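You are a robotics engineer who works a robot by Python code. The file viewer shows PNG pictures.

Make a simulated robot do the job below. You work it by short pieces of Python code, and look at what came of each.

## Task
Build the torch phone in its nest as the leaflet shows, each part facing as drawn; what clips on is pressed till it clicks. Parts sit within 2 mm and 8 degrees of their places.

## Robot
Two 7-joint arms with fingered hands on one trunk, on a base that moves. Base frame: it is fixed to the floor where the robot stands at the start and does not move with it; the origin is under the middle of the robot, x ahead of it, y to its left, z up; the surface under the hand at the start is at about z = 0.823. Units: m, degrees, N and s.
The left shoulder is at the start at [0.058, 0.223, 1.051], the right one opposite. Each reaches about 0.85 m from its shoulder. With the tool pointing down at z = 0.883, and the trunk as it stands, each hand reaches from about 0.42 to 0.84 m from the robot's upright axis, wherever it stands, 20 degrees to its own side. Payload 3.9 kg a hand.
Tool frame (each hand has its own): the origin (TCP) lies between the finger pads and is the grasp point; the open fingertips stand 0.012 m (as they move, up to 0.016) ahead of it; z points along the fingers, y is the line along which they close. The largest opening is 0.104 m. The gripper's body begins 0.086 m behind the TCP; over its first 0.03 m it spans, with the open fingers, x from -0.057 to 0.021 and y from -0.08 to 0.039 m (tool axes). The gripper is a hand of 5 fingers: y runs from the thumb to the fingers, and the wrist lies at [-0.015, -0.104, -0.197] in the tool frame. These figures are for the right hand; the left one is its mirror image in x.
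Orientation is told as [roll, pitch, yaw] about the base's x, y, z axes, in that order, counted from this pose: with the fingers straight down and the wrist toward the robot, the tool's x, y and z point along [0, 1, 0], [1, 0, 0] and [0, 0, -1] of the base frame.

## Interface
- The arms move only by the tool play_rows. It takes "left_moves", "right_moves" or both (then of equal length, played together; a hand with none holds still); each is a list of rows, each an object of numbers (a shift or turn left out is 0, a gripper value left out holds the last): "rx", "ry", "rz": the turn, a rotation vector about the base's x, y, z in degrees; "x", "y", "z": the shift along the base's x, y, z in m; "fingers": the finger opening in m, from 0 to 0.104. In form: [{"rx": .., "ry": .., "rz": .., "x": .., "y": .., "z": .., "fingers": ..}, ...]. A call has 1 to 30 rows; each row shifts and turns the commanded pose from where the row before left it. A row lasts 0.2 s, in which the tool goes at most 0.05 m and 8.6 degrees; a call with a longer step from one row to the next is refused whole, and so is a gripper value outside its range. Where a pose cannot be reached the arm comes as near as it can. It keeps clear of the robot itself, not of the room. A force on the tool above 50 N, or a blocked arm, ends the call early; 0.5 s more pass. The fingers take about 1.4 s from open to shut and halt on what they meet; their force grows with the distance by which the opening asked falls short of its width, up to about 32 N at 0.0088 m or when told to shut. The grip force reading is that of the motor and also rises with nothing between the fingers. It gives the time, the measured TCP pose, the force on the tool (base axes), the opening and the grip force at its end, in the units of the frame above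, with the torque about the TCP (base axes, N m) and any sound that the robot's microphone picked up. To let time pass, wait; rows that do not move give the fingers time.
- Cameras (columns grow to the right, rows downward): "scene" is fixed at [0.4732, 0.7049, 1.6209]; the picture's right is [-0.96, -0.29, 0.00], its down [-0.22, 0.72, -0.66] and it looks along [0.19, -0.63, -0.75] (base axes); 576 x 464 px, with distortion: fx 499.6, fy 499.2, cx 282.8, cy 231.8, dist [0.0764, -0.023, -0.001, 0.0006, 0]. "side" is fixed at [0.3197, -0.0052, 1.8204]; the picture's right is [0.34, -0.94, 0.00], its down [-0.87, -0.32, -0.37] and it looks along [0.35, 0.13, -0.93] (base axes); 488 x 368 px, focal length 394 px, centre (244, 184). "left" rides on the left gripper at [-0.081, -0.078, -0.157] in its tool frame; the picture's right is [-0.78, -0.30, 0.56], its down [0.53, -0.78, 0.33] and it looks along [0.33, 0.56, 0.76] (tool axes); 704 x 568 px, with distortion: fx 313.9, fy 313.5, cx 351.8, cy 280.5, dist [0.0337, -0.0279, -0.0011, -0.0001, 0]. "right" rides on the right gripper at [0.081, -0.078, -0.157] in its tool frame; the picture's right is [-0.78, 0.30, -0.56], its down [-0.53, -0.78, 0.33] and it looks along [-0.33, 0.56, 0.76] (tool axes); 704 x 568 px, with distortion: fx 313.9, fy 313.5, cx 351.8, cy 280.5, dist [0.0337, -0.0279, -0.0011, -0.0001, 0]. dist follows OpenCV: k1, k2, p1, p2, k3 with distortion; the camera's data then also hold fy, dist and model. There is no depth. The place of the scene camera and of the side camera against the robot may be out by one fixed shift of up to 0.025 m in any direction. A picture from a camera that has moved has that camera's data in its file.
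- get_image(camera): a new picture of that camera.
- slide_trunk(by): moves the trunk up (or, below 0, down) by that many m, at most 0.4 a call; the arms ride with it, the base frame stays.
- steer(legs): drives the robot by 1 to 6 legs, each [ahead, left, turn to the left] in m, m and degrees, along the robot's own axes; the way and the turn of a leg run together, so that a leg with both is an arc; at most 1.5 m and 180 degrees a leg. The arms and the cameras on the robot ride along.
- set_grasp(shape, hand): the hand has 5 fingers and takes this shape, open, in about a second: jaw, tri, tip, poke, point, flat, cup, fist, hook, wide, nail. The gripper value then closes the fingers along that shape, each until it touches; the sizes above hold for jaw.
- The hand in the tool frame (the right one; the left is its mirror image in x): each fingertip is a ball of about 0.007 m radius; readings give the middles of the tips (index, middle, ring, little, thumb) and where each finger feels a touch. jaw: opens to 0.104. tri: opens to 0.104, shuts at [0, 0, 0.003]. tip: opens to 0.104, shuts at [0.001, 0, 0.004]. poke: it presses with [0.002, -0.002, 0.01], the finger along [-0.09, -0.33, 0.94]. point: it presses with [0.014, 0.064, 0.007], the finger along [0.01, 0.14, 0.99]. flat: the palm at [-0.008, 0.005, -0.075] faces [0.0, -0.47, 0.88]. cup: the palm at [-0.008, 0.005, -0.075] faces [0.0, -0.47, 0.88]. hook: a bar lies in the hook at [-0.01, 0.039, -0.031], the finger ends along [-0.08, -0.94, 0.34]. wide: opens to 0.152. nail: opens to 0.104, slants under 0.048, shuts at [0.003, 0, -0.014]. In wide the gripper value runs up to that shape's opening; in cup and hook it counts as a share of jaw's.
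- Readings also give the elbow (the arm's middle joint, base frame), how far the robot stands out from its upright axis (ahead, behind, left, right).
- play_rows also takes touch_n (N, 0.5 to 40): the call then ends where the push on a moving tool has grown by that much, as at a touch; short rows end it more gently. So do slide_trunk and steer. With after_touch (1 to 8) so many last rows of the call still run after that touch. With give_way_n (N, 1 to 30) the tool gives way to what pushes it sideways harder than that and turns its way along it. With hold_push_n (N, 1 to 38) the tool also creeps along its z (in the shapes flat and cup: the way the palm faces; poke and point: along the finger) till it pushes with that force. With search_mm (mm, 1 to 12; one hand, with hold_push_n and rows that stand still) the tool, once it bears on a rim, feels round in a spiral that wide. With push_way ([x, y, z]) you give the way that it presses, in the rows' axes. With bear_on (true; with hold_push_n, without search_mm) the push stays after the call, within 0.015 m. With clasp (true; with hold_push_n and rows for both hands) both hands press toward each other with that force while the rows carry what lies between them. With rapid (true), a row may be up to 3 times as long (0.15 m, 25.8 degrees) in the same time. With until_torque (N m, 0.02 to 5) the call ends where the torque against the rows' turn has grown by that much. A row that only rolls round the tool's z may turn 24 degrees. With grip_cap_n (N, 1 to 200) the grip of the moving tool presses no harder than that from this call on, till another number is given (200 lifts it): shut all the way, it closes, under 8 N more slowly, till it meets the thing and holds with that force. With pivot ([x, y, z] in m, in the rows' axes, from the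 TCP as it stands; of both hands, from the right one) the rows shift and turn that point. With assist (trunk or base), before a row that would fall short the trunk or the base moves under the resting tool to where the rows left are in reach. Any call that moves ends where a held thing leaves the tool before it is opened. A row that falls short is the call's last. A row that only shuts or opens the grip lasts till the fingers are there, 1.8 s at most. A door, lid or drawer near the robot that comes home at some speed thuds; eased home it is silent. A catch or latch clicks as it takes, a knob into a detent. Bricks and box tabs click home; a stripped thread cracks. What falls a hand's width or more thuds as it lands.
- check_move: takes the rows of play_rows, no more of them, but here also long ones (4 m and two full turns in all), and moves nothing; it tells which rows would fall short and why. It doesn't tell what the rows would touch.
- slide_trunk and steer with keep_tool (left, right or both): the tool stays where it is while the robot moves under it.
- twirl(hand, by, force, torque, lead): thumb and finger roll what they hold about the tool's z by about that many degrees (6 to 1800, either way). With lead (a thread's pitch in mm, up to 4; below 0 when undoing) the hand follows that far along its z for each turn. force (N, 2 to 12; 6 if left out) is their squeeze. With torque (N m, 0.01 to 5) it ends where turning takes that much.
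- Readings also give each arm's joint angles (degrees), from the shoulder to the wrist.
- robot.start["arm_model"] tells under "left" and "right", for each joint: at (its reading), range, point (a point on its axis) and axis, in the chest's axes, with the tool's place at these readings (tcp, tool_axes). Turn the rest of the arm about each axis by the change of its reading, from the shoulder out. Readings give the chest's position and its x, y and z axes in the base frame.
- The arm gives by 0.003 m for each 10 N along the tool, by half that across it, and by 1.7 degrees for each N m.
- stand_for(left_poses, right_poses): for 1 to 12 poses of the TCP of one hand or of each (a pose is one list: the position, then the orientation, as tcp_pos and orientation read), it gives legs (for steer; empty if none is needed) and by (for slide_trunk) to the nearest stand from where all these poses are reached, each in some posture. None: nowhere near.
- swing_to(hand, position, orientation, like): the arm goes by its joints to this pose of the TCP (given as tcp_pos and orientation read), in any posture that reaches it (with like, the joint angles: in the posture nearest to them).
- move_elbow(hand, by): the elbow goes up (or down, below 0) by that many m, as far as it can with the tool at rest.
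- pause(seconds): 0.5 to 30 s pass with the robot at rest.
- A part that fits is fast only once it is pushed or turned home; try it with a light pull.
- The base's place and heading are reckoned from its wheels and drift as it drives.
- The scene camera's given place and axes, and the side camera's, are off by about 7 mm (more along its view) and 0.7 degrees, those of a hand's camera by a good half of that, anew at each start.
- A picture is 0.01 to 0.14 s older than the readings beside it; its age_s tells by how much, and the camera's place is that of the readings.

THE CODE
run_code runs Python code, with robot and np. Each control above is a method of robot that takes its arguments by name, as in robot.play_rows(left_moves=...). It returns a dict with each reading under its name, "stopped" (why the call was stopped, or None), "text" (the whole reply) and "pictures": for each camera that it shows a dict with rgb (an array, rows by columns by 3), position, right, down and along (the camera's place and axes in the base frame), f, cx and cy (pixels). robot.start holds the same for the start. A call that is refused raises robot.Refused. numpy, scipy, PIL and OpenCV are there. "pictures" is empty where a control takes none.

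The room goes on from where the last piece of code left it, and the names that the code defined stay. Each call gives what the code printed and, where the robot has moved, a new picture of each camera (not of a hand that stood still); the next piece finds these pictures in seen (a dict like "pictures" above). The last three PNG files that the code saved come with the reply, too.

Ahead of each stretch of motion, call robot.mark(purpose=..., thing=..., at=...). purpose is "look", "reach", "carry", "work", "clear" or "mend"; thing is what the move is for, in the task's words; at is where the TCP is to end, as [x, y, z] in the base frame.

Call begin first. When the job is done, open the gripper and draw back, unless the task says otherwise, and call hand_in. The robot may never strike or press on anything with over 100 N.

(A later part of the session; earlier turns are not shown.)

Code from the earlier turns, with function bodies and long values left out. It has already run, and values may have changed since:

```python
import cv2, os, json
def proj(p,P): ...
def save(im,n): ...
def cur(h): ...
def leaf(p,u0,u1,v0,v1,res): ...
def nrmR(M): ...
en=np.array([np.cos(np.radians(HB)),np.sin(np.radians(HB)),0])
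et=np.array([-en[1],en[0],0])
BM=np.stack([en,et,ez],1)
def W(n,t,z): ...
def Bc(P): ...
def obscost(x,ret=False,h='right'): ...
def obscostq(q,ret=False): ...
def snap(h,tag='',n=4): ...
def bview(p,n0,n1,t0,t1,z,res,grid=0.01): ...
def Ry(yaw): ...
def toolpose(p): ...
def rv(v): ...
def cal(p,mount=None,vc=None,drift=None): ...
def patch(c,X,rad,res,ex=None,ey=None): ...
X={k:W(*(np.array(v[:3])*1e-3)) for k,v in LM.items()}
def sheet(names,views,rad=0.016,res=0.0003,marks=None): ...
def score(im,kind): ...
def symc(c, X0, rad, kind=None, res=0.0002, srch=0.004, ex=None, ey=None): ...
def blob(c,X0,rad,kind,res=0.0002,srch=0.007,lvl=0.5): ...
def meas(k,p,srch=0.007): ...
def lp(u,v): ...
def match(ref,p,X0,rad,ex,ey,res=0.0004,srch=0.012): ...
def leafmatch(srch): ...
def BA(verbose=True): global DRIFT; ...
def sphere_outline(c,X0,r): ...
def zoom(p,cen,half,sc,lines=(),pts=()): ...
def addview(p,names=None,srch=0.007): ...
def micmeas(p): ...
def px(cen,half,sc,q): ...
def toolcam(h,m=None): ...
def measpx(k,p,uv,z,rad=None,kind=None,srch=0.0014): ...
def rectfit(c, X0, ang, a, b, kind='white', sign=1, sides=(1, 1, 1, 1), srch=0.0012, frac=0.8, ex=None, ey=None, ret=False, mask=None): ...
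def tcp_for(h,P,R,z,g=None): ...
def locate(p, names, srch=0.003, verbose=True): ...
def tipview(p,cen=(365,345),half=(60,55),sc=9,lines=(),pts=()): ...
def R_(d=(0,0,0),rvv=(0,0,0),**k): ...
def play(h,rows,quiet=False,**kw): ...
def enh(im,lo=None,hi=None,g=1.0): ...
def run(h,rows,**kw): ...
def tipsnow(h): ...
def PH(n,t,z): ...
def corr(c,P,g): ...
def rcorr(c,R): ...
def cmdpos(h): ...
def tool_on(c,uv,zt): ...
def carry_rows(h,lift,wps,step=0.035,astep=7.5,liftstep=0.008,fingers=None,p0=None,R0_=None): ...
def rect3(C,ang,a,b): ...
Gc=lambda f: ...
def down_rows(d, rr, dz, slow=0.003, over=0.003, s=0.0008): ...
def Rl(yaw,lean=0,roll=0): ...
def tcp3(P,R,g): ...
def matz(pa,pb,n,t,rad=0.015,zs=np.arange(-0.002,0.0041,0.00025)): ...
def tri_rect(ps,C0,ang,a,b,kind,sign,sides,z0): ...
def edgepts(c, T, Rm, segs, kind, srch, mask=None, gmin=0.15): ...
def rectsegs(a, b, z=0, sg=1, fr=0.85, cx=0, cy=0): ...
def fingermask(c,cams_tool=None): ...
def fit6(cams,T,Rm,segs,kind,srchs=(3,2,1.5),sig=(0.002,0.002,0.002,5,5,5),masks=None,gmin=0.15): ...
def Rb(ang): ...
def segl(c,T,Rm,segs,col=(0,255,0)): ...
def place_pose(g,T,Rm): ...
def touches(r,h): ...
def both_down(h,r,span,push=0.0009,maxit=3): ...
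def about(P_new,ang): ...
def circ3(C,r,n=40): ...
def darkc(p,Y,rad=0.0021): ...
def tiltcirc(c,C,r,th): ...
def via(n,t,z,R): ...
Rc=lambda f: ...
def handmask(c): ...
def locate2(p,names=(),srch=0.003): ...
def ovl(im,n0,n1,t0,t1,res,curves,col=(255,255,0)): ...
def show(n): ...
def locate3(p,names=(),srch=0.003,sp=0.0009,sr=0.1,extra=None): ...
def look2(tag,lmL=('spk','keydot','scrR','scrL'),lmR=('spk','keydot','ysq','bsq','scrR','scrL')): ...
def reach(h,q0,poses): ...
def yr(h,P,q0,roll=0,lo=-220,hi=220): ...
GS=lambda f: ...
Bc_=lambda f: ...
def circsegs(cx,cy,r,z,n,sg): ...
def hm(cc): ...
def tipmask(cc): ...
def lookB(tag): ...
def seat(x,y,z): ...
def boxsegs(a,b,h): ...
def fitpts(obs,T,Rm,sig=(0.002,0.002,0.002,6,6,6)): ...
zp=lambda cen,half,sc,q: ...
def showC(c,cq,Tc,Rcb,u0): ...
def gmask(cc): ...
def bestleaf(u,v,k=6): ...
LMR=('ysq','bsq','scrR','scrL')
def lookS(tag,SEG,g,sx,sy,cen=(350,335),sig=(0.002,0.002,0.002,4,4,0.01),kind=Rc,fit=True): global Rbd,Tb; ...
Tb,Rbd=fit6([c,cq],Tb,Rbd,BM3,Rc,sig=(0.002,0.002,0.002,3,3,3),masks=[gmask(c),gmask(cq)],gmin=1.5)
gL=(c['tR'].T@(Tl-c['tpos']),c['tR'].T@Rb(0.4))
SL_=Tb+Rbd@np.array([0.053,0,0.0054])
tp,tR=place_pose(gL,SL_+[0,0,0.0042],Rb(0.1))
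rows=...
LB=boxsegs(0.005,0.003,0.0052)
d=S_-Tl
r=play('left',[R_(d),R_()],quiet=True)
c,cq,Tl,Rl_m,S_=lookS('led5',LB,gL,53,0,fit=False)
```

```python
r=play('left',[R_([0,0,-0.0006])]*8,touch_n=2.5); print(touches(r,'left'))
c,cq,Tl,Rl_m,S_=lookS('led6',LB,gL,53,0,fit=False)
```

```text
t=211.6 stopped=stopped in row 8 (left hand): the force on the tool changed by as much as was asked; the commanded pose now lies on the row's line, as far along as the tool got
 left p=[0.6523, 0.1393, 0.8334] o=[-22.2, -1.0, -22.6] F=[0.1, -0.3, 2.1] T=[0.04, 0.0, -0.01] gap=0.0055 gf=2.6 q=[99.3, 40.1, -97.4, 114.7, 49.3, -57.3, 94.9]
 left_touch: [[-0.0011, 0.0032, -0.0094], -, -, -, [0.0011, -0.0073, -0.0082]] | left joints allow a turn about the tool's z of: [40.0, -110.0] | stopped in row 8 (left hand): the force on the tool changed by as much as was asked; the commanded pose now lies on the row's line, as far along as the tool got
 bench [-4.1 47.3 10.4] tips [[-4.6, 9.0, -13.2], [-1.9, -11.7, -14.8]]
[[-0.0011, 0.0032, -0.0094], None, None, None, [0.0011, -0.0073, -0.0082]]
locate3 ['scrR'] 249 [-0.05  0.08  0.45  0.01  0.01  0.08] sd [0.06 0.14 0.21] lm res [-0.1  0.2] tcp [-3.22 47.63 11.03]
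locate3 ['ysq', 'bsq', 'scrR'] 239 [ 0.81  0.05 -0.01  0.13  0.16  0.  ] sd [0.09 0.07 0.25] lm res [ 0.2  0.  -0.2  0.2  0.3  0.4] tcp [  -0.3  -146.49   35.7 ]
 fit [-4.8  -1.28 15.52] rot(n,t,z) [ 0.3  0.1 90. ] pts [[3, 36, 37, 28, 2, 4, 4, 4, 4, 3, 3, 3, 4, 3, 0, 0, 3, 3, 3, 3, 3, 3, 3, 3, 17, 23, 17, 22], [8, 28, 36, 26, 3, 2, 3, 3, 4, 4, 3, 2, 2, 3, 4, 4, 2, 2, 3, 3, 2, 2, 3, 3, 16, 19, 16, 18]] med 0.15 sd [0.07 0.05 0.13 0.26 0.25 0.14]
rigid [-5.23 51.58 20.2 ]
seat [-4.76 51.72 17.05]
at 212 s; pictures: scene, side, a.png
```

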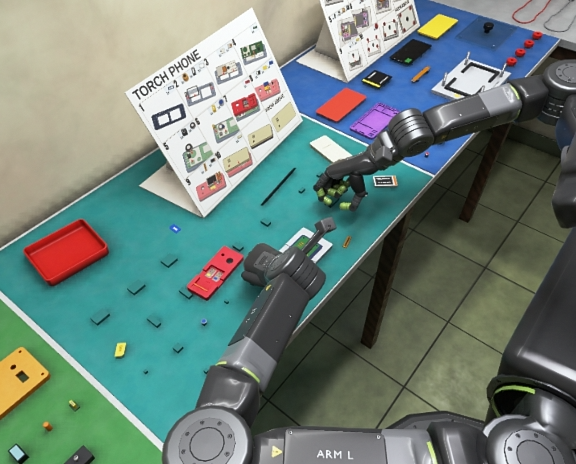

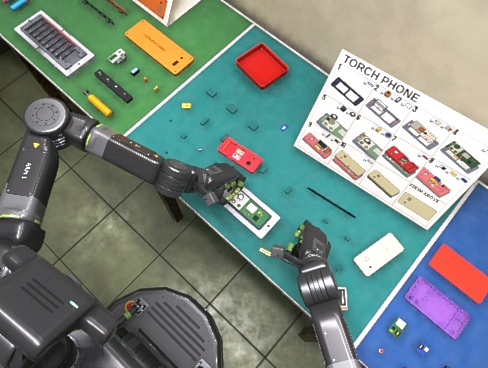

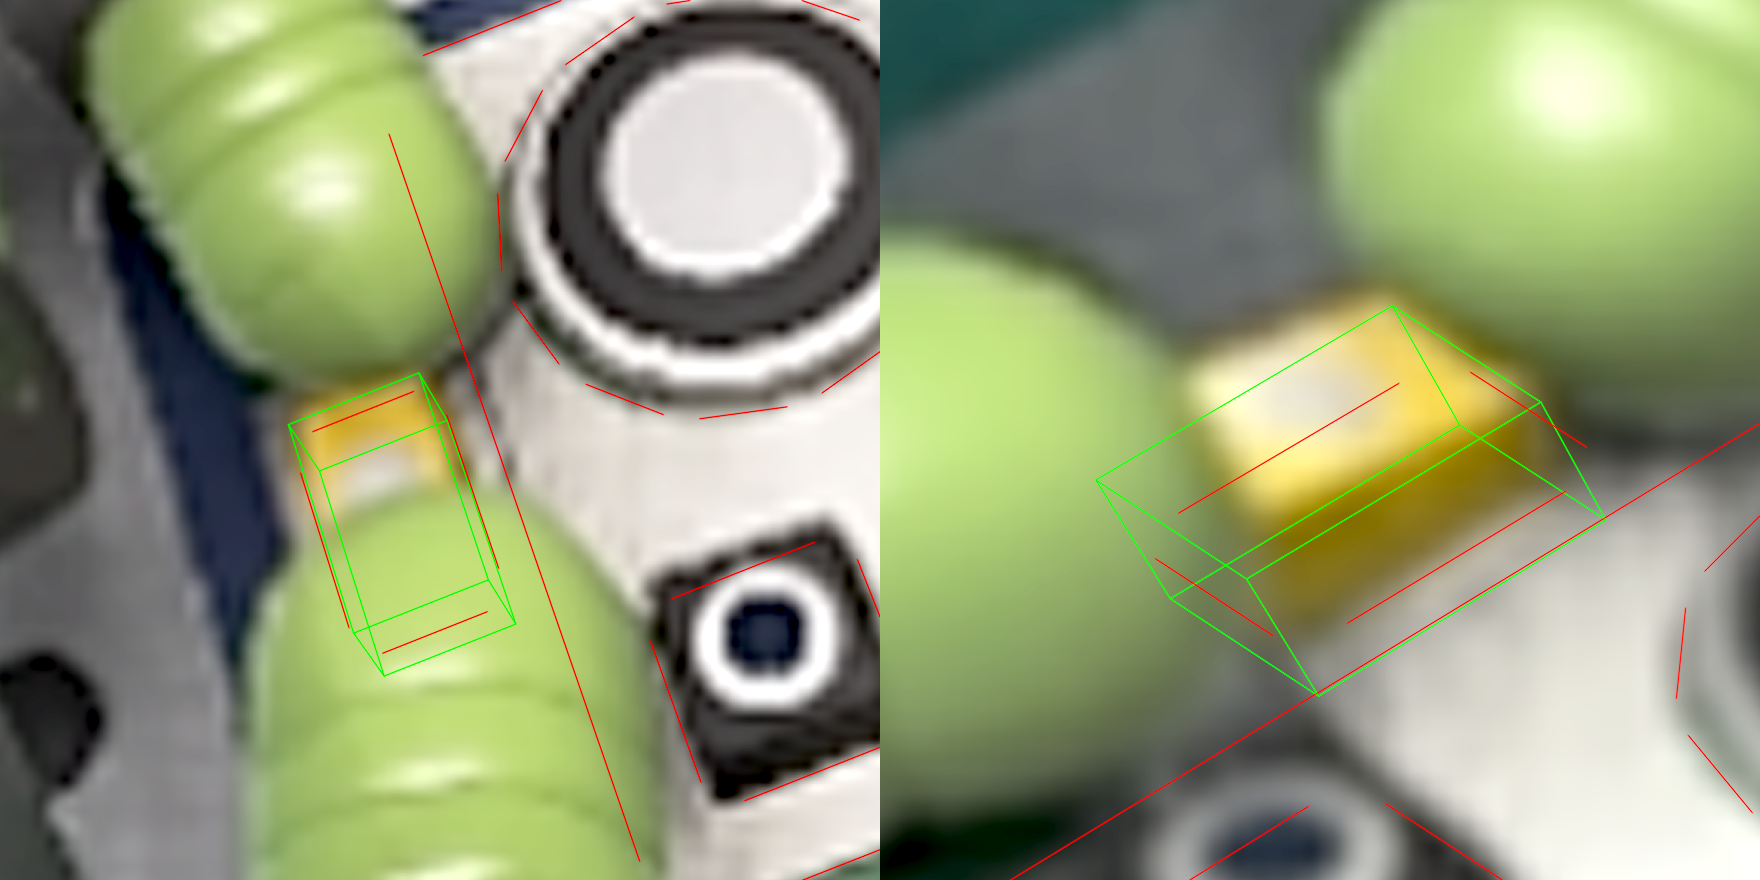

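```python
r=play('left',[R_(en*0.0005),R_(en*0.0005),R_(en*0.0002+[0,0,-0.0003]),R_()]); print(touches(r,'left'))
c,cq,Tl,Rl_m,S_=lookS('led7',LB,gL,53,0,fit=False)
Tq=Tb+Rbd@np.array([0.053,0,0.0052])
save(np.hstack([enh(zoom(c,(350,335),(25,25),17,segl(c,Tq,Rb(0),LB)),g=0.8),enh(zoom(cq,proj(cq,Tq),(17,17),25,segl(cq,Tq,Rb(0),LB)),g=0.8)]),'a.png')
```

```text
t=212.4 stopped=None
 left p=[0.6526, 0.1388, 0.8335] o=[-22.2, -1.0, -22.6] F=[0.9, 0.2, 0.3] T=[0.01, 0.02, -0.04] gap=0.0053 gf=1.9 q=[99.3, 40.0, -97.4, 114.5, 49.3, -57.2, 94.8]
 left_touch: [[0.0001, 0.0039, -0.0097], -, -, -, [0.0005, -0.0075, -0.008]] | left joints allow a turn about the tool's z of: [40.0, -110.0]
 bench [-3.7 47.  10.5] tips [[-4.6, 9.0, -13.2], [-1.9, -11.7, -14.8]]
[[0.0001, 0.0039, -0.0097], None, None, None, [0.0005, -0.0075, -0.008]]
locate3 ['scrR'] 250 [ 0.91  0.23 -0.25  0.02  0.    0.13] sd [0.06 0.14 0.2 ] lm res [-0.1  0.2] tcp [-2.23 47.41 11.08]
locate3 ['ysq', 'bsq', 'scrR'] 243 [0.91 0.08 0.   0.13 0.2  0.05] sd [0.1  0.07 0.25] lm res [ 0.4 -0.  -0.8  0.4  0.3  0.3] tcp [  -0.2  -146.43   35.82]
 fit [-4.58 -1.37 15.43] rot(n,t,z) [ 0.4  0.2 89.8] pts [[3, 36, 37, 28, 2, 4, 4, 4, 4, 3, 3, 3, 4, 4, 0, 0, 3, 3, 3, 3, 3, 3, 3, 3, 17, 23, 17, 22], [9, 28, 36, 25, 3, 2, 3, 3, 4, 4, 3, 2, 2, 3, 4, 4, 2, 2, 3, 3, 2, 2, 3, 3, 16, 19, 16, 18]] med 0.15 sd [0.07 0.05 0.13 0.27 0.23 0.14]
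rigid [-4.25 51.37 20.25]
seat [-4.37 51.64 16.85]
at 213 s; pictures: scene, side, a.png
```

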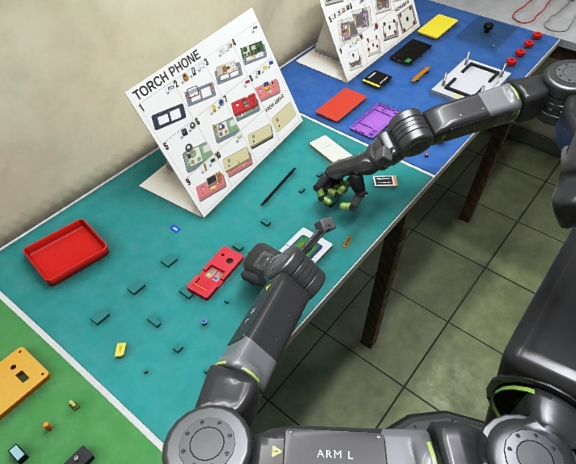

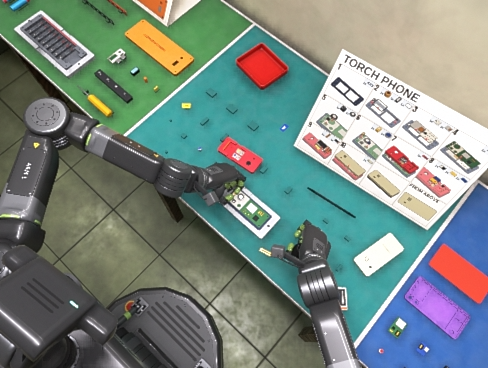

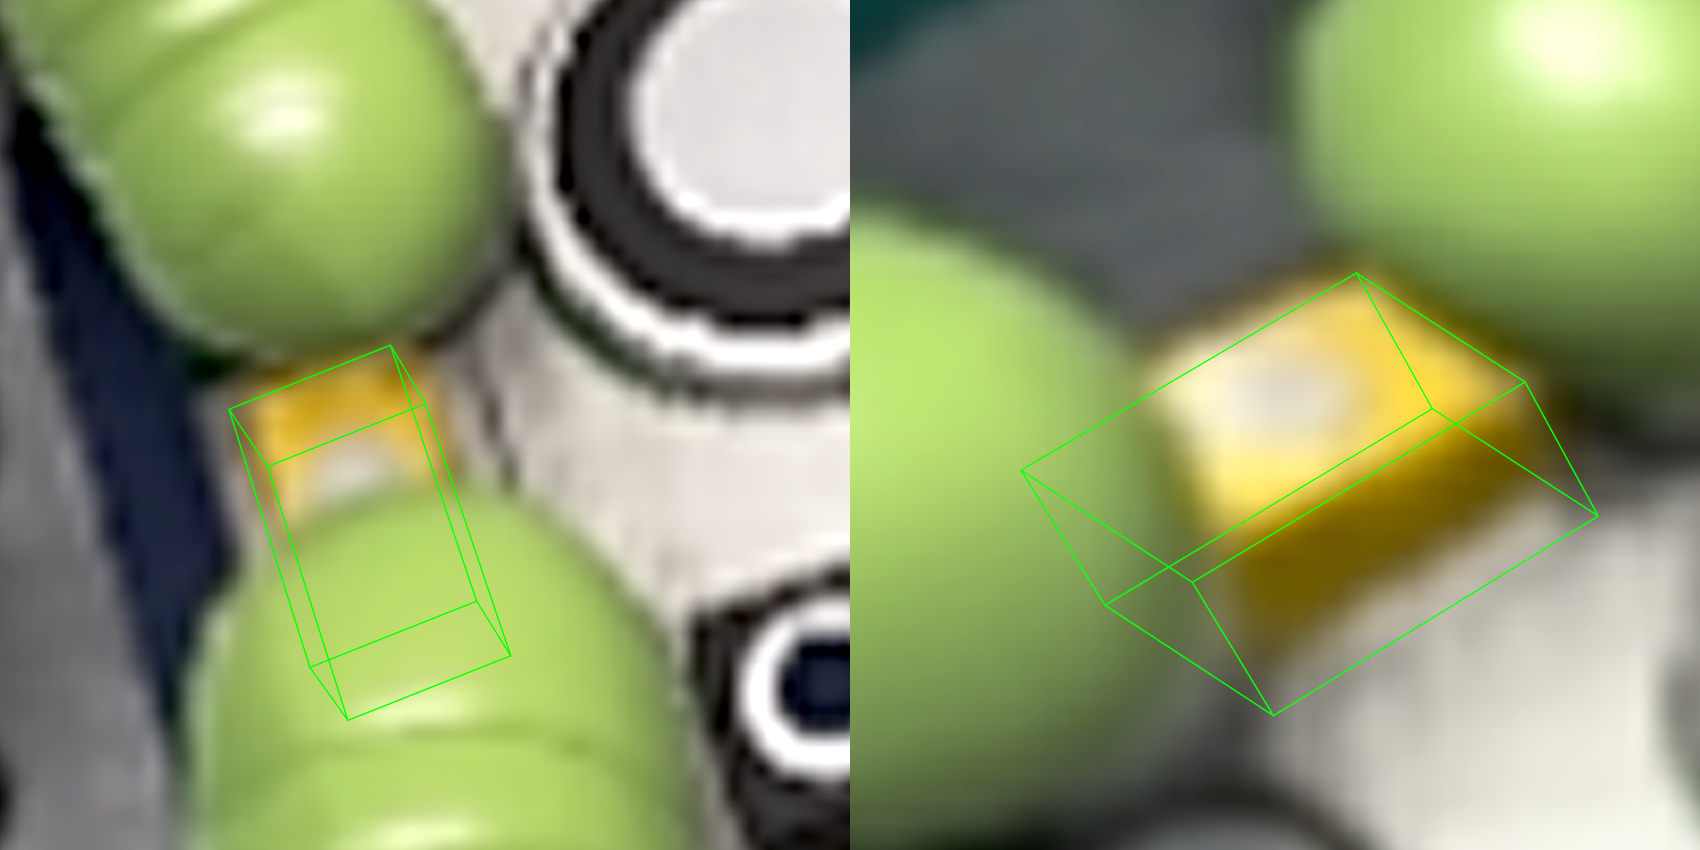

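```python
r=play('left',[R_(fingers=0.013)]); print(touches(r,'left'))
c,cq,Tl,Rl_m,S_=lookS('led8',LB,gL,53,0,fit=False)
Tq=Tb+Rbd@np.array([0.053,0,0.0052])
save(np.hstack([enh(zoom(c,(350,335),(25,25),17,segl(c,Tq,Rb(0),LB)),g=0.8),enh(zoom(cq,proj(cq,Tq),(17,17),25,segl(cq,Tq,Rb(0),LB)),g=0.8)]),'a.png')
```

```text
t=213.6 stopped=None
 left p=[0.6524, 0.1386, 0.8334] o=[-22.2, -1.0, -22.6] F=[-0.2, -0.6, 0.4] T=[-0.02, 0.01, 0.03] gap=0.0136 gf=0.0 q=[99.2, 39.9, -97.4, 114.5, 49.3, -57.2, 94.8]
 left joints allow a turn about the tool's z of: [40.0, -110.0]
 bench [-3.8 46.7 10.4] tips [[-2.8, 12.5, -12.4], [-2.2, -16.1, -15.0]]
[None, None, None, None, None]
locate3 ['scrR'] 245 [ 0.93  0.24 -0.24  0.03  0.    0.12] sd [0.07 0.14 0.21] lm res [-0.1  0.2] tcp [-2.34 47.19 10.99]
locate3 ['ysq', 'scrR'] 244 [ 0.71  0.07  0.09  0.11  0.17 -0.  ] sd [0.1  0.07 0.25] lm res [0.2 0.1 0.3 0.3] tcp [  -0.39 -146.51   35.91]
 fit [-4.81 -1.57 15.59] rot(n,t,z) [ 0.3  0.2 89.8] pts [[11, 35, 37, 27, 3, 4, 4, 4, 4, 3, 3, 3, 4, 4, 1, 2, 3, 3, 3, 3, 3, 3, 3, 3, 17, 23, 17, 22], [16, 28, 36, 25, 3, 2, 3, 3, 4, 4, 3, 2, 2, 3, 4, 4, 2, 2, 3, 3, 2, 2, 3, 3, 16, 19, 16, 18]] med 0.15 sd [0.07 0.05 0.13 0.25 0.24 0.13]
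rigid [-4.36 51.15 20.16]
seat [-4.63 51.44 16.97]
at 214 s; pictures: scene, left, side, a.png
```

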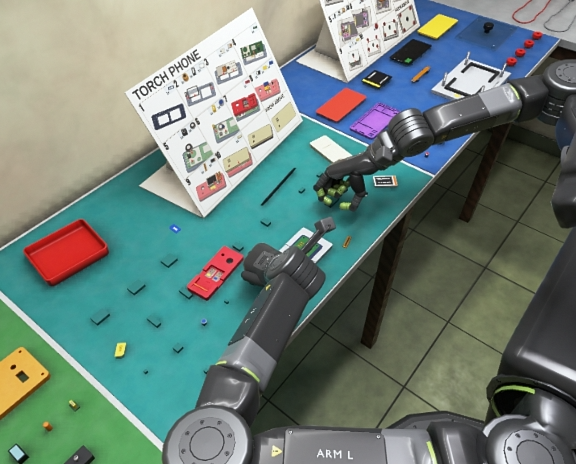

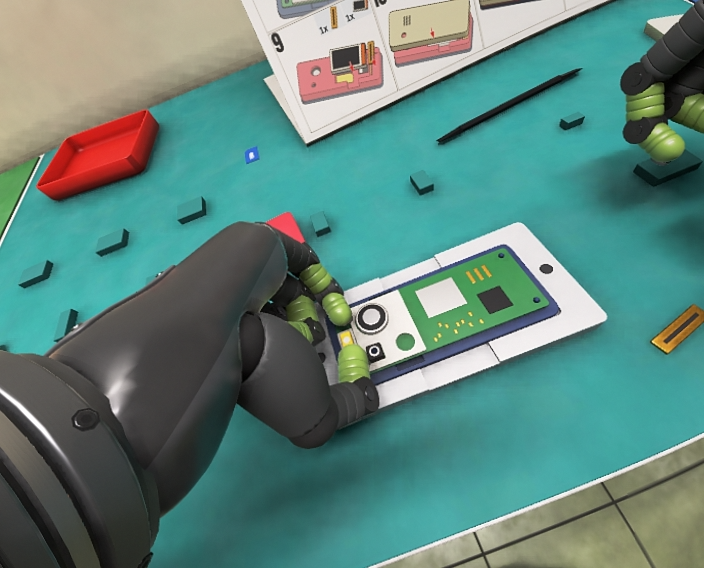

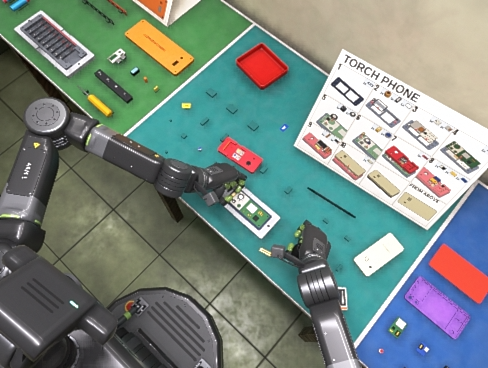

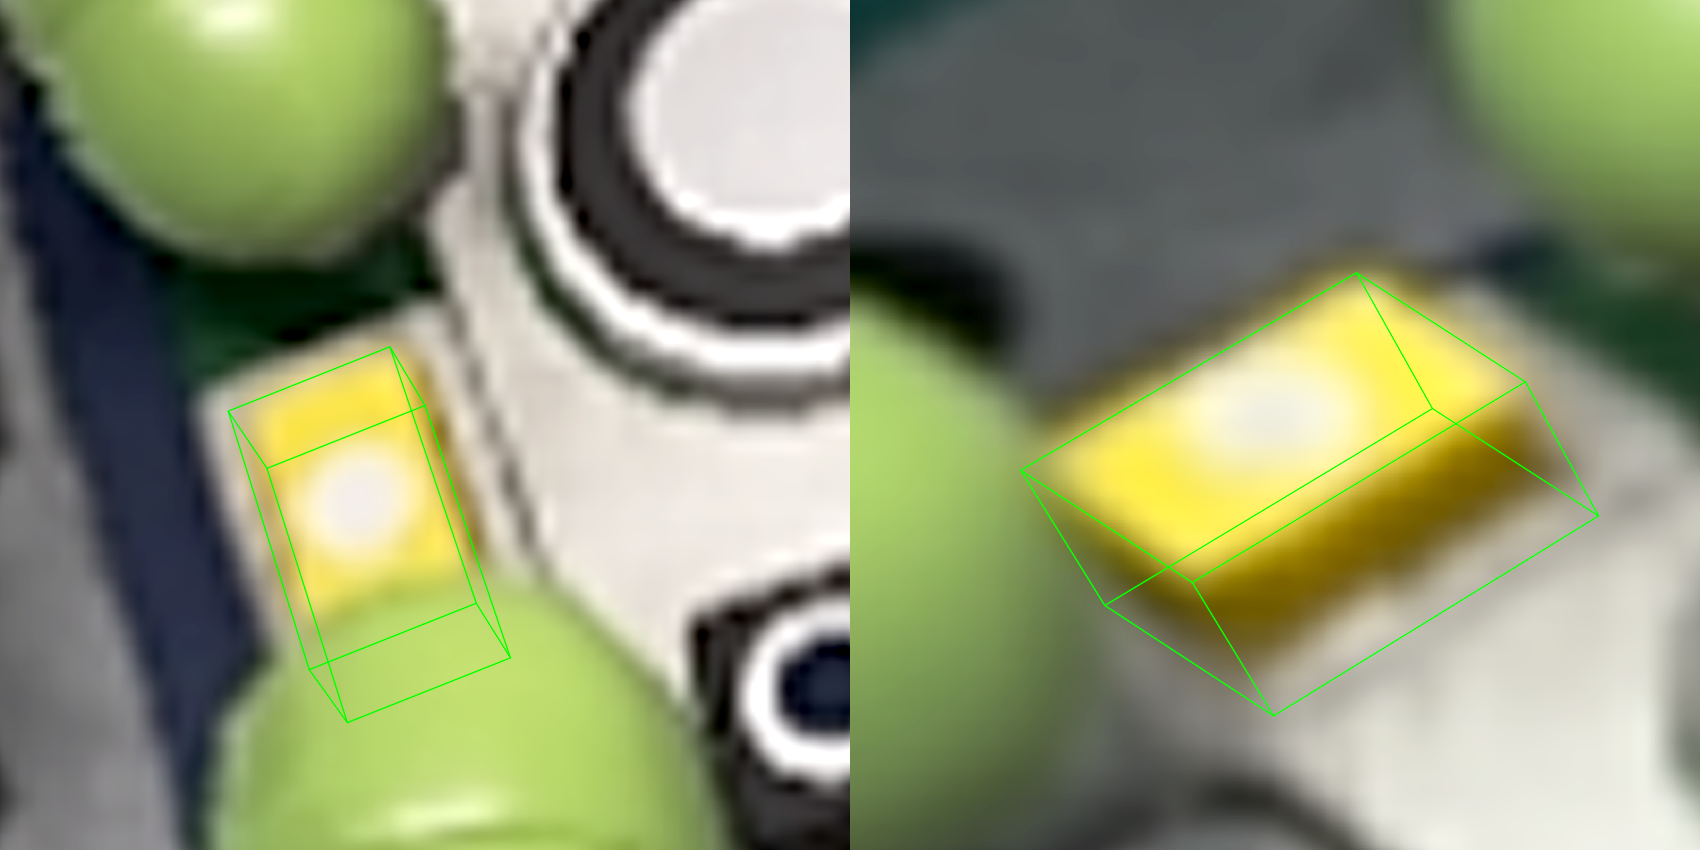

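```python
GM2=np.array([0.0004,-0.0019,-0.0072])
PMo=X['motor']; RgM=Rl(0,0.8,-22)
tg=tcp3(PMo+[0,0,0.004],RgM,GM2)
rows=carry_rows('left',0.010,[(tcp3(W(0.005,0.09,0.036),RgM,GM2),RgM),(tcp3(W(0.033,0.205,0.028),RgM,GM2),RgM),(tg,RgM)],fingers=0.013,astep=7.0,step=0.035)
robot.mark(purpose='reach',thing='vibration motor',at=tcp3(PMo-[0,0,0.002],RgM,GM2).tolist())
r=run('left',rows)
p73=snap('left','mot1'); c=locate3(p73,['scrR','scrL','ysq','bsq']); q73=snap('right','mot1r',n=8); cq=locate3(q73,LMR)
print('corner at',Bc(c['tpos']+c['tR']@GM2)*1000, rcorr(c,RgM))
MS=circsegs(0,0,0.0040,0,12,1)
BL=lambda f:f[...,2]-f[...,0]
save(np.hstack([zoom(c,(350,340),(25,25),17,[(proj(c,circ3(PMo,0.005)),(255,255,0))]),enh(zoom(cq,proj(cq,Tb+et*0.04),(30,30),14.17),g=0.8)[:850]]),'a.png')
```

```text
t=216.5 stopped=None
 left p=[0.7558, 0.2783, 0.831] o=[-21.9, -0.5, -22.4] F=[-0.7, -0.4, 0.3] T=[0.04, -0.02, -0.04] gap=0.013 gf=0.1 q=[99.8, 60.1, -98.0, 104.8, 69.9, -42.6, 60.3]
 left joints allow a turn about the tool's z of: [20.0, -150.0]
 bench [ 38.3 215.4   8. ] tips [[-3.4, 14.1, -11.8], [-1.9, -15.2, -15.5]]
locate3 ['scrL', 'ysq', 'bsq'] 157 [0.28 0.41 0.31 0.05 0.02 0.03] sd [0.14 0.14 0.22] lm res [-1.4  0.2 -0.   0.1 -0.2  0. ] tcp [ 39.03 216.02   8.91]
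locate3 ['ysq', 'bsq', 'scrR', 'scrL'] 316 [ 0.79  0.27  1.22  0.11  0.15 -0.01] sd [0.09 0.06 0.23] lm res [ 0.2  0.   0.3 -0.1  0.3  0.3  0.2  0.4] tcp [  -0.42 -145.88   35.98]
corner at [ 37.0682 219.0623  15.4274] [-0.2775 -0.2146 -0.0845]
at 216 s; pictures: scene, left, side, a.png
```

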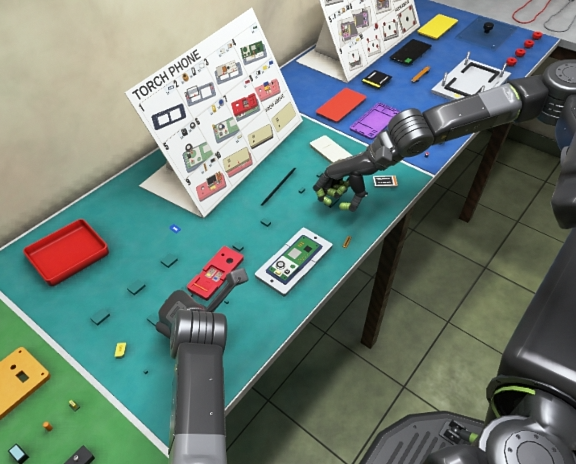

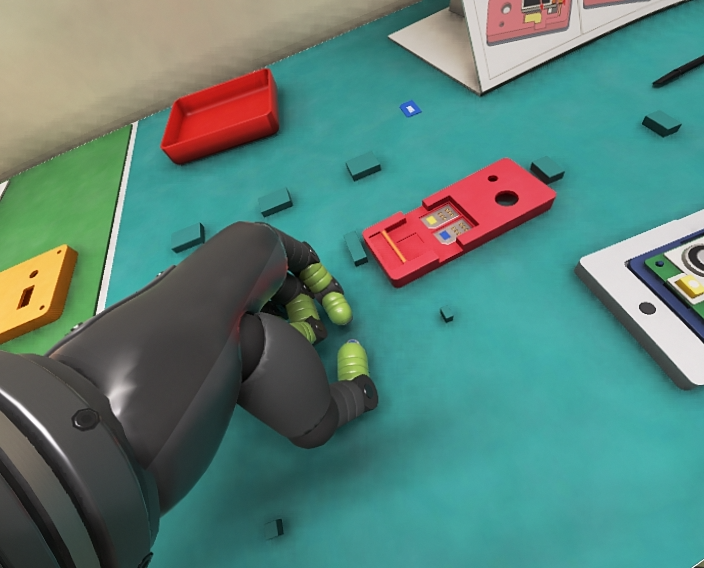

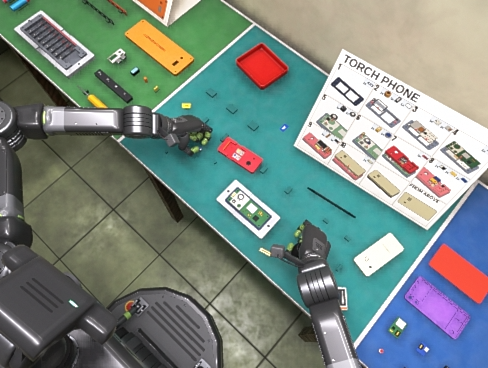

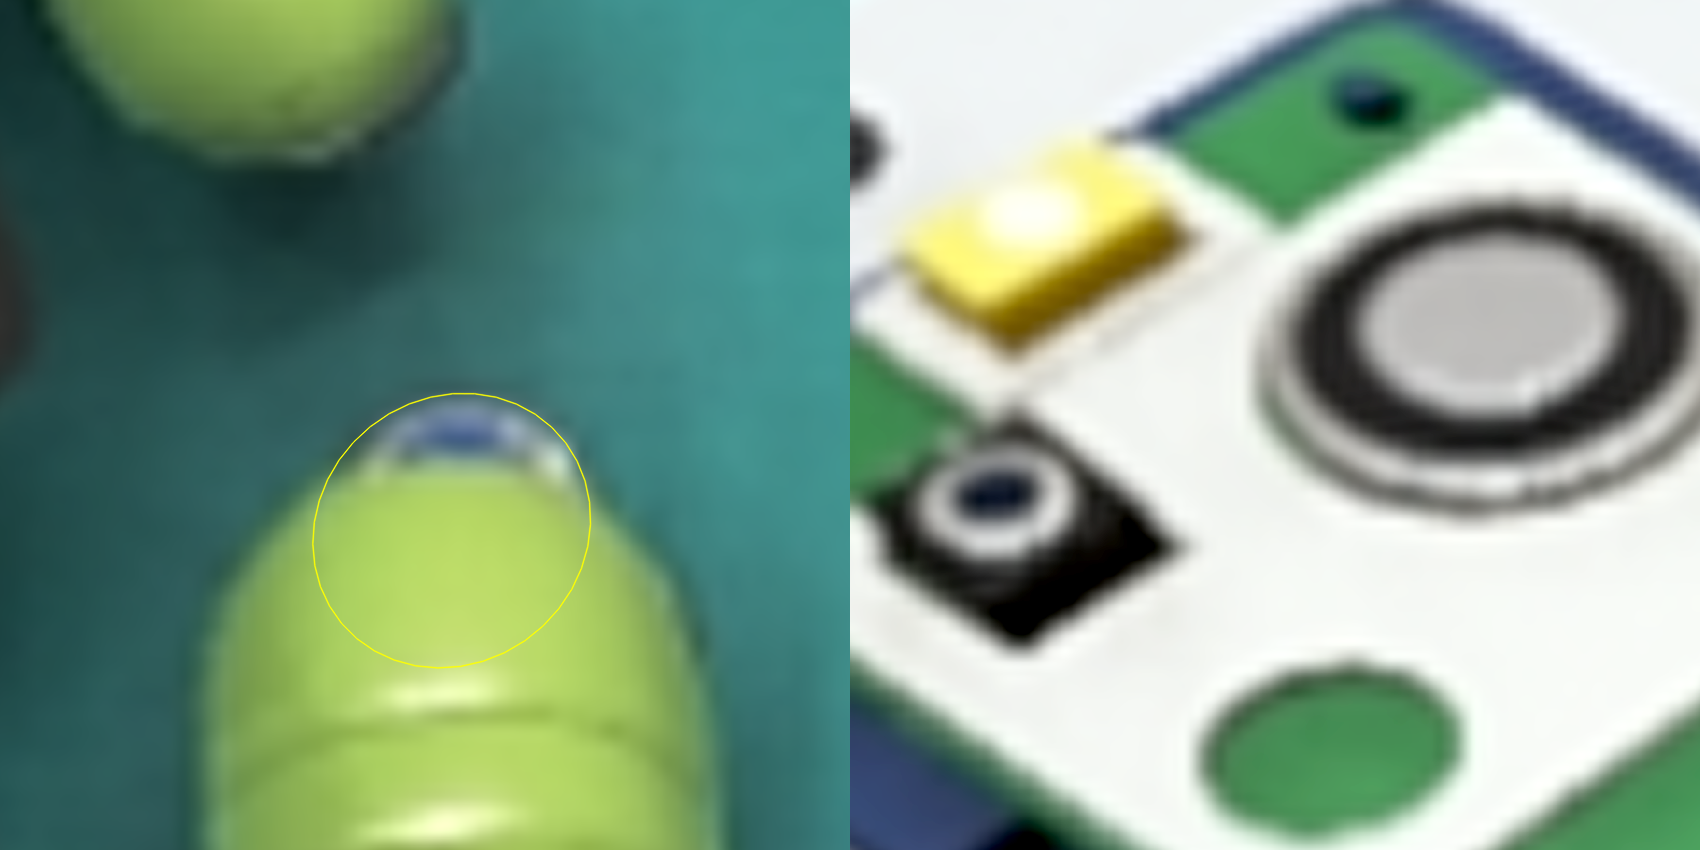

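```python
cm=cmdpos('left')[0]; print(Bc(cm)*1000,Bc(c['tpos'])*1000)
cz=c['tpos']+c['tR']@GM2; d=PMo-et*0.0002-[0,0,0.0019]-cz; d[2]+=0.6*(c['tpos'][2]-cm[2]); print(BM.T@d*1000)
r=play('left',[R_(d*[1,1,0.6],rcorr(c,RgM)),R_(d*[0,0,0.4])])
p74=snap('left','mot2'); c=locate3(p74,['scrR','scrL','ysq','bsq'])
print('corner at',Bc(c['tpos']+c['tR']@GM2)*1000)
Tm_,_=fit6([c],PMo,Rb(0),MS,BL,srchs=(2,1.5),sig=(0.002,0.002,0.00001,0.01,0.01,0.01),masks=[cv2.erode(fingermask(c),np.ones((4,4),np.uint8))],gmin=1.0)
save(zoom(c,(350,338),(25,25),17,[(proj(c,circ3(PMo,0.005)),(255,255,0))]),'a.png')
```

```text
[ 38.3006 215.7421   7.5884] [ 39.0291 216.0169   8.9089]
[-1.5713 -0.2146 -6.3769]
t=217.1 stopped=None
 left p=[0.7555, 0.2775, 0.8255] o=[-22.2, -0.9, -22.6] F=[0.1, 0.6, -0.4] T=[-0.02, 0.01, 0.01] gap=0.013 gf=0.1 q=[98.8, 60.3, -98.0, 105.1, 68.7, -41.5, 61.1]
 left joints allow a turn about the tool's z of: [20.0, -150.0]
 bench [ 38.3 214.5   2.5] tips [[-3.4, 14.1, -11.8], [-1.9, -15.2, -15.5]]
locate3 ['scrL', 'ysq', 'bsq'] 160 [-0.43  0.71  0.36  0.01  0.07  0.13] sd [0.14 0.14 0.21] lm res [-1.4  0.2 -0.1  0.2 -0.2  0. ] tcp [ 37.6  215.1    2.84]
corner at [ 35.6073 218.194    9.3325]
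 fit [ 34.98 219.18  10.16] rot(n,t,z) [-0.  0. -0.] pts [[2, 2, 2, 1, 0, 0, 0, 0, 2, 2, 2, 2]] med 0.14 sd [0.19 0.24 0.02 0.02 0.02 0.02]
at 217 s; pictures: scene, left, side, a.png
```

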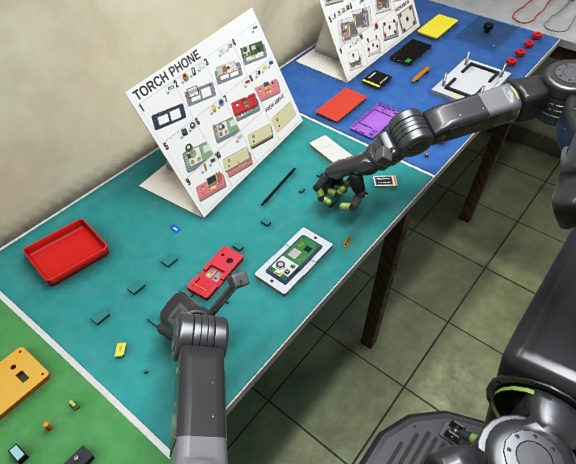

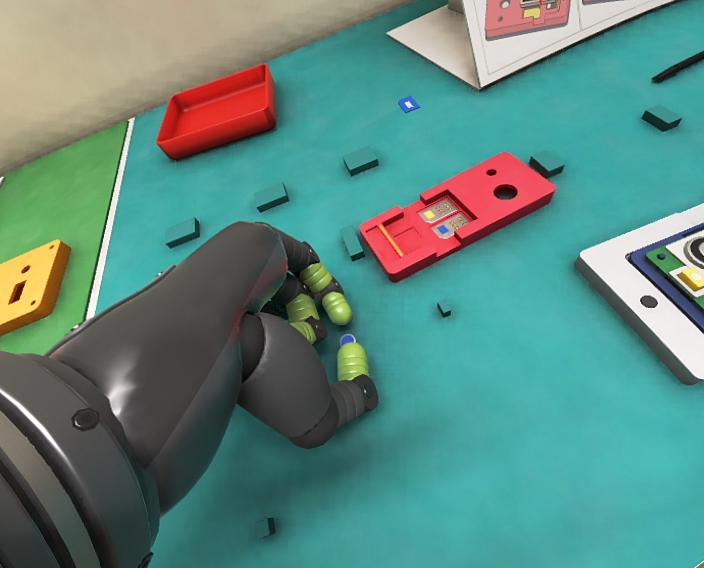

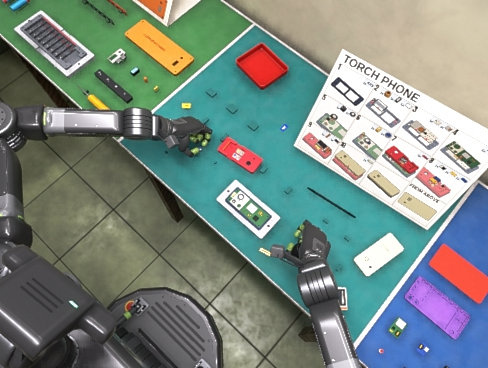

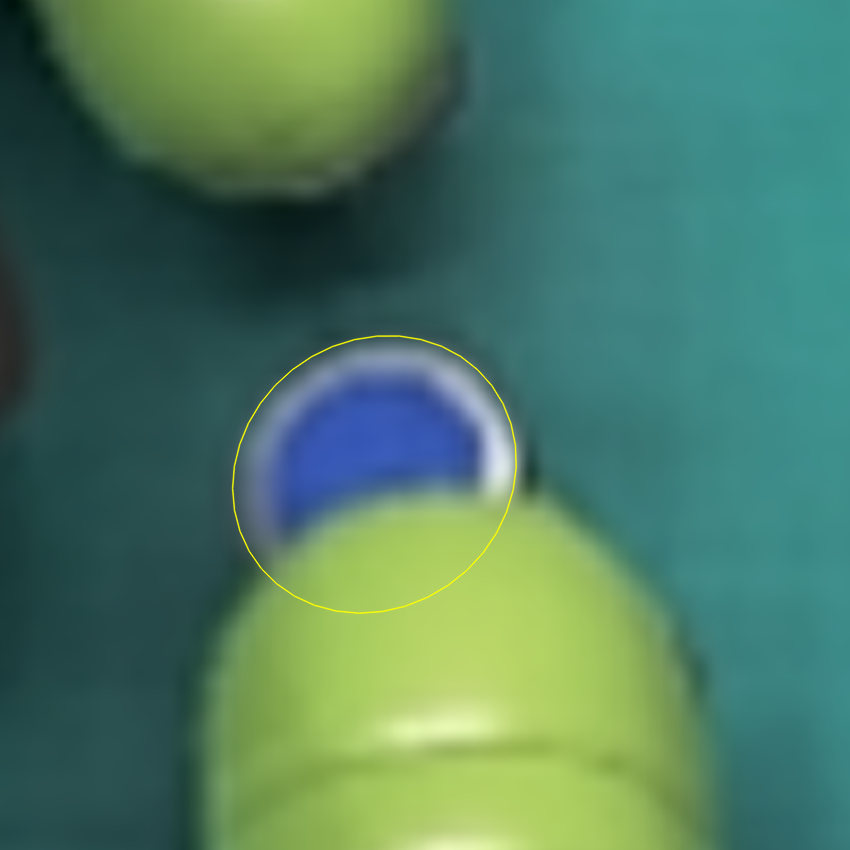

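```python
r=play('left',[R_(BM@np.array([-0.0003,0.0010,-0.0013])),R_(),R_(fingers=0.0)],grip_cap_n=2.2); print(touches(r,'left'))
p75=snap('left','mot3'); c=locate3(p75,['scrR','scrL','ysq','bsq'])
for t_ in touches(r,'left'):
    if t_: print((Bc(c['tpos']+c['tR']@np.array(t_))*1000).round(1))
Tm_,_=fit6([c],PMo,Rb(0),MS,BL,srchs=(2,1.5),sig=(0.002,0.002,0.00001,0.01,0.01,0.01),masks=[cv2.erode(fingermask(c),np.ones((4,4),np.uint8))],gmin=1.0)
save(zoom(c,(350,338),(25,25),17,[(proj(c,circ3(Tm_,0.005)),(255,255,0))]),'a.png')
```

```text
t=218.7 stopped=None
 left p=[0.7548, 0.2805, 0.8229] o=[-22.2, -0.9, -22.6] F=[0.2, 0.0, 1.5] T=[-0.02, 0.01, 0.0] gap=0.0053 gf=2.5 q=[98.7, 60.5, -98.1, 105.1, 68.7, -41.3, 60.9]
 left_touch: [[-0.0007, 0.0021, -0.0085], -, -, -, [-0.0009, -0.0068, -0.0088]] | left joints allow a turn about the tool's z of: [20.0, -150.0]
 bench [ 36.5 217.   -0.1] tips [[-4.2, 7.9, -13.8], [-2.0, -12.3, -15.3]]
[[-0.0007, 0.0021, -0.0085], None, None, None, [-0.0009, -0.0068, -0.0088]]
locate3 ['scrL', 'ysq', 'bsq'] 161 [-0.05 -0.44  0.73  0.03  0.07  0.16] sd [0.15 0.14 0.21] lm res [-1.5  0.3 -0.1  0.1 -0.2  0. ] tcp [ 37.05 216.46   1.7 ]
[ 39.  219.    9.9]
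[ 30.1 218.9  10.1]
 fit [ 35.04 218.36  10.16] rot(n,t,z) [-0.  0. -0.] pts [[0, 2, 1, 0, 0, 0, 0, 0, 1, 2, 1, 0]] med 0.12 sd [0.36 0.2  0.02 0.02 0.02 0.02]
at 219 s; pictures: scene, left, side, a.png
```

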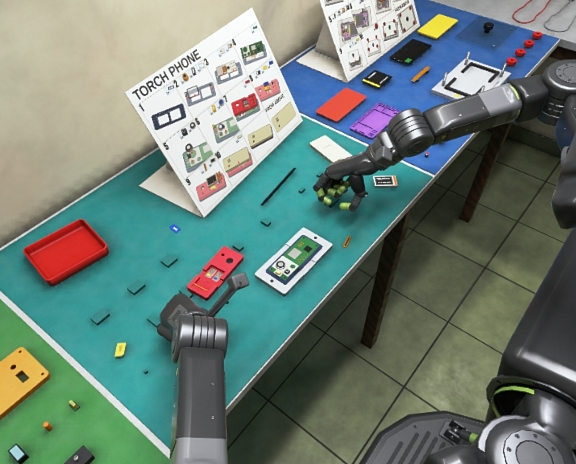

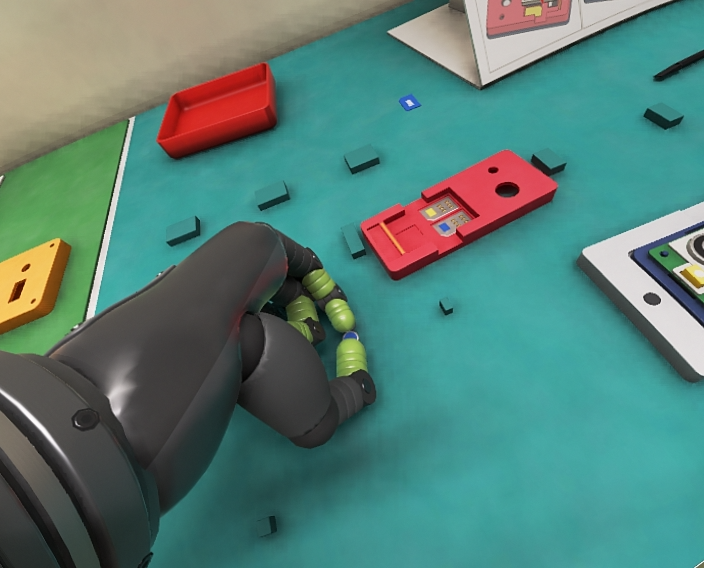

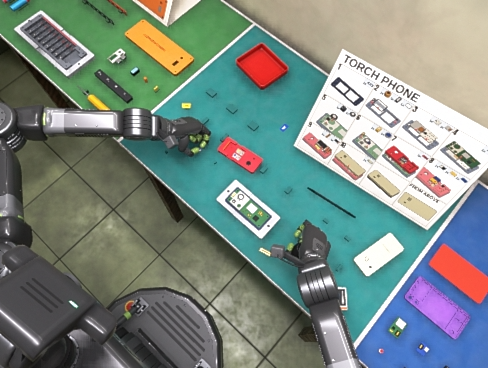

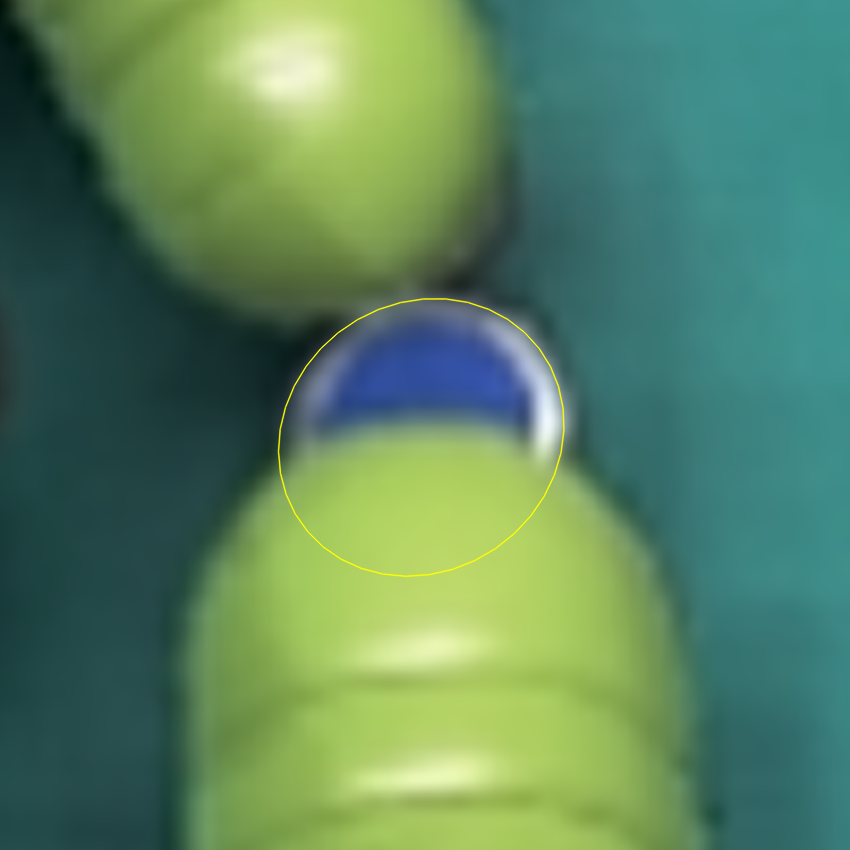

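```python
X['motor_old']=X.pop('motor')
gMo=(c['tR'].T@(Tm_-et*0.00015-c['tpos']+[0,0,0.0004]),c['tR'].T@Rb(0))
robot.mark(purpose='carry',thing='vibration motor',at=W(-0.0155,0.018,0.011).tolist())
r=play('left',[R_([0,0,0.002]),R_([0,0,0.003])]); print(touches(r,'left'))
p76=snap('left','mot4'); c2_=locate3(p76,['scrR','scrL','ysq','bsq'])
save(np.hstack([zoom(c,(350,336),(18,18),22),zoom(c2_,(350,336),(18,18),22)]),'a.png')
```

```text
t=219.5 stopped=None
 left p=[0.7556, 0.2805, 0.8281] o=[-22.2, -0.8, -22.6] F=[-0.4, -1.0, -0.3] T=[0.01, 0.02, -0.01] gap=0.0048 gf=2.3 q=[99.6, 60.4, -99.1, 105.0, 69.2, -41.1, 61.0]
 left_touch: [[-0.0017, 0.0034, -0.0084], -, -, -, [-0.0017, -0.0071, -0.0082]] | left joints allow a turn about the tool's z of: [20.0, -150.0]
 bench [ 37.3 217.3   5.1] tips [[-4.5, 8.1, -12.1], [-2.0, -12.3, -15.3]]
[[-0.0017, 0.0034, -0.0084], None, None, None, [-0.0017, -0.0071, -0.0082]]
locate3 ['scrL', 'ysq', 'bsq'] 157 [-0.15 -0.37  0.41  0.01  0.06  0.13] sd [0.14 0.14 0.22] lm res [-1.4  0.2 -0.   0.1 -0.2  0.1] tcp [ 37.22 216.25   5.9 ]
at 220 s; pictures: scene, left, side, a.png
```

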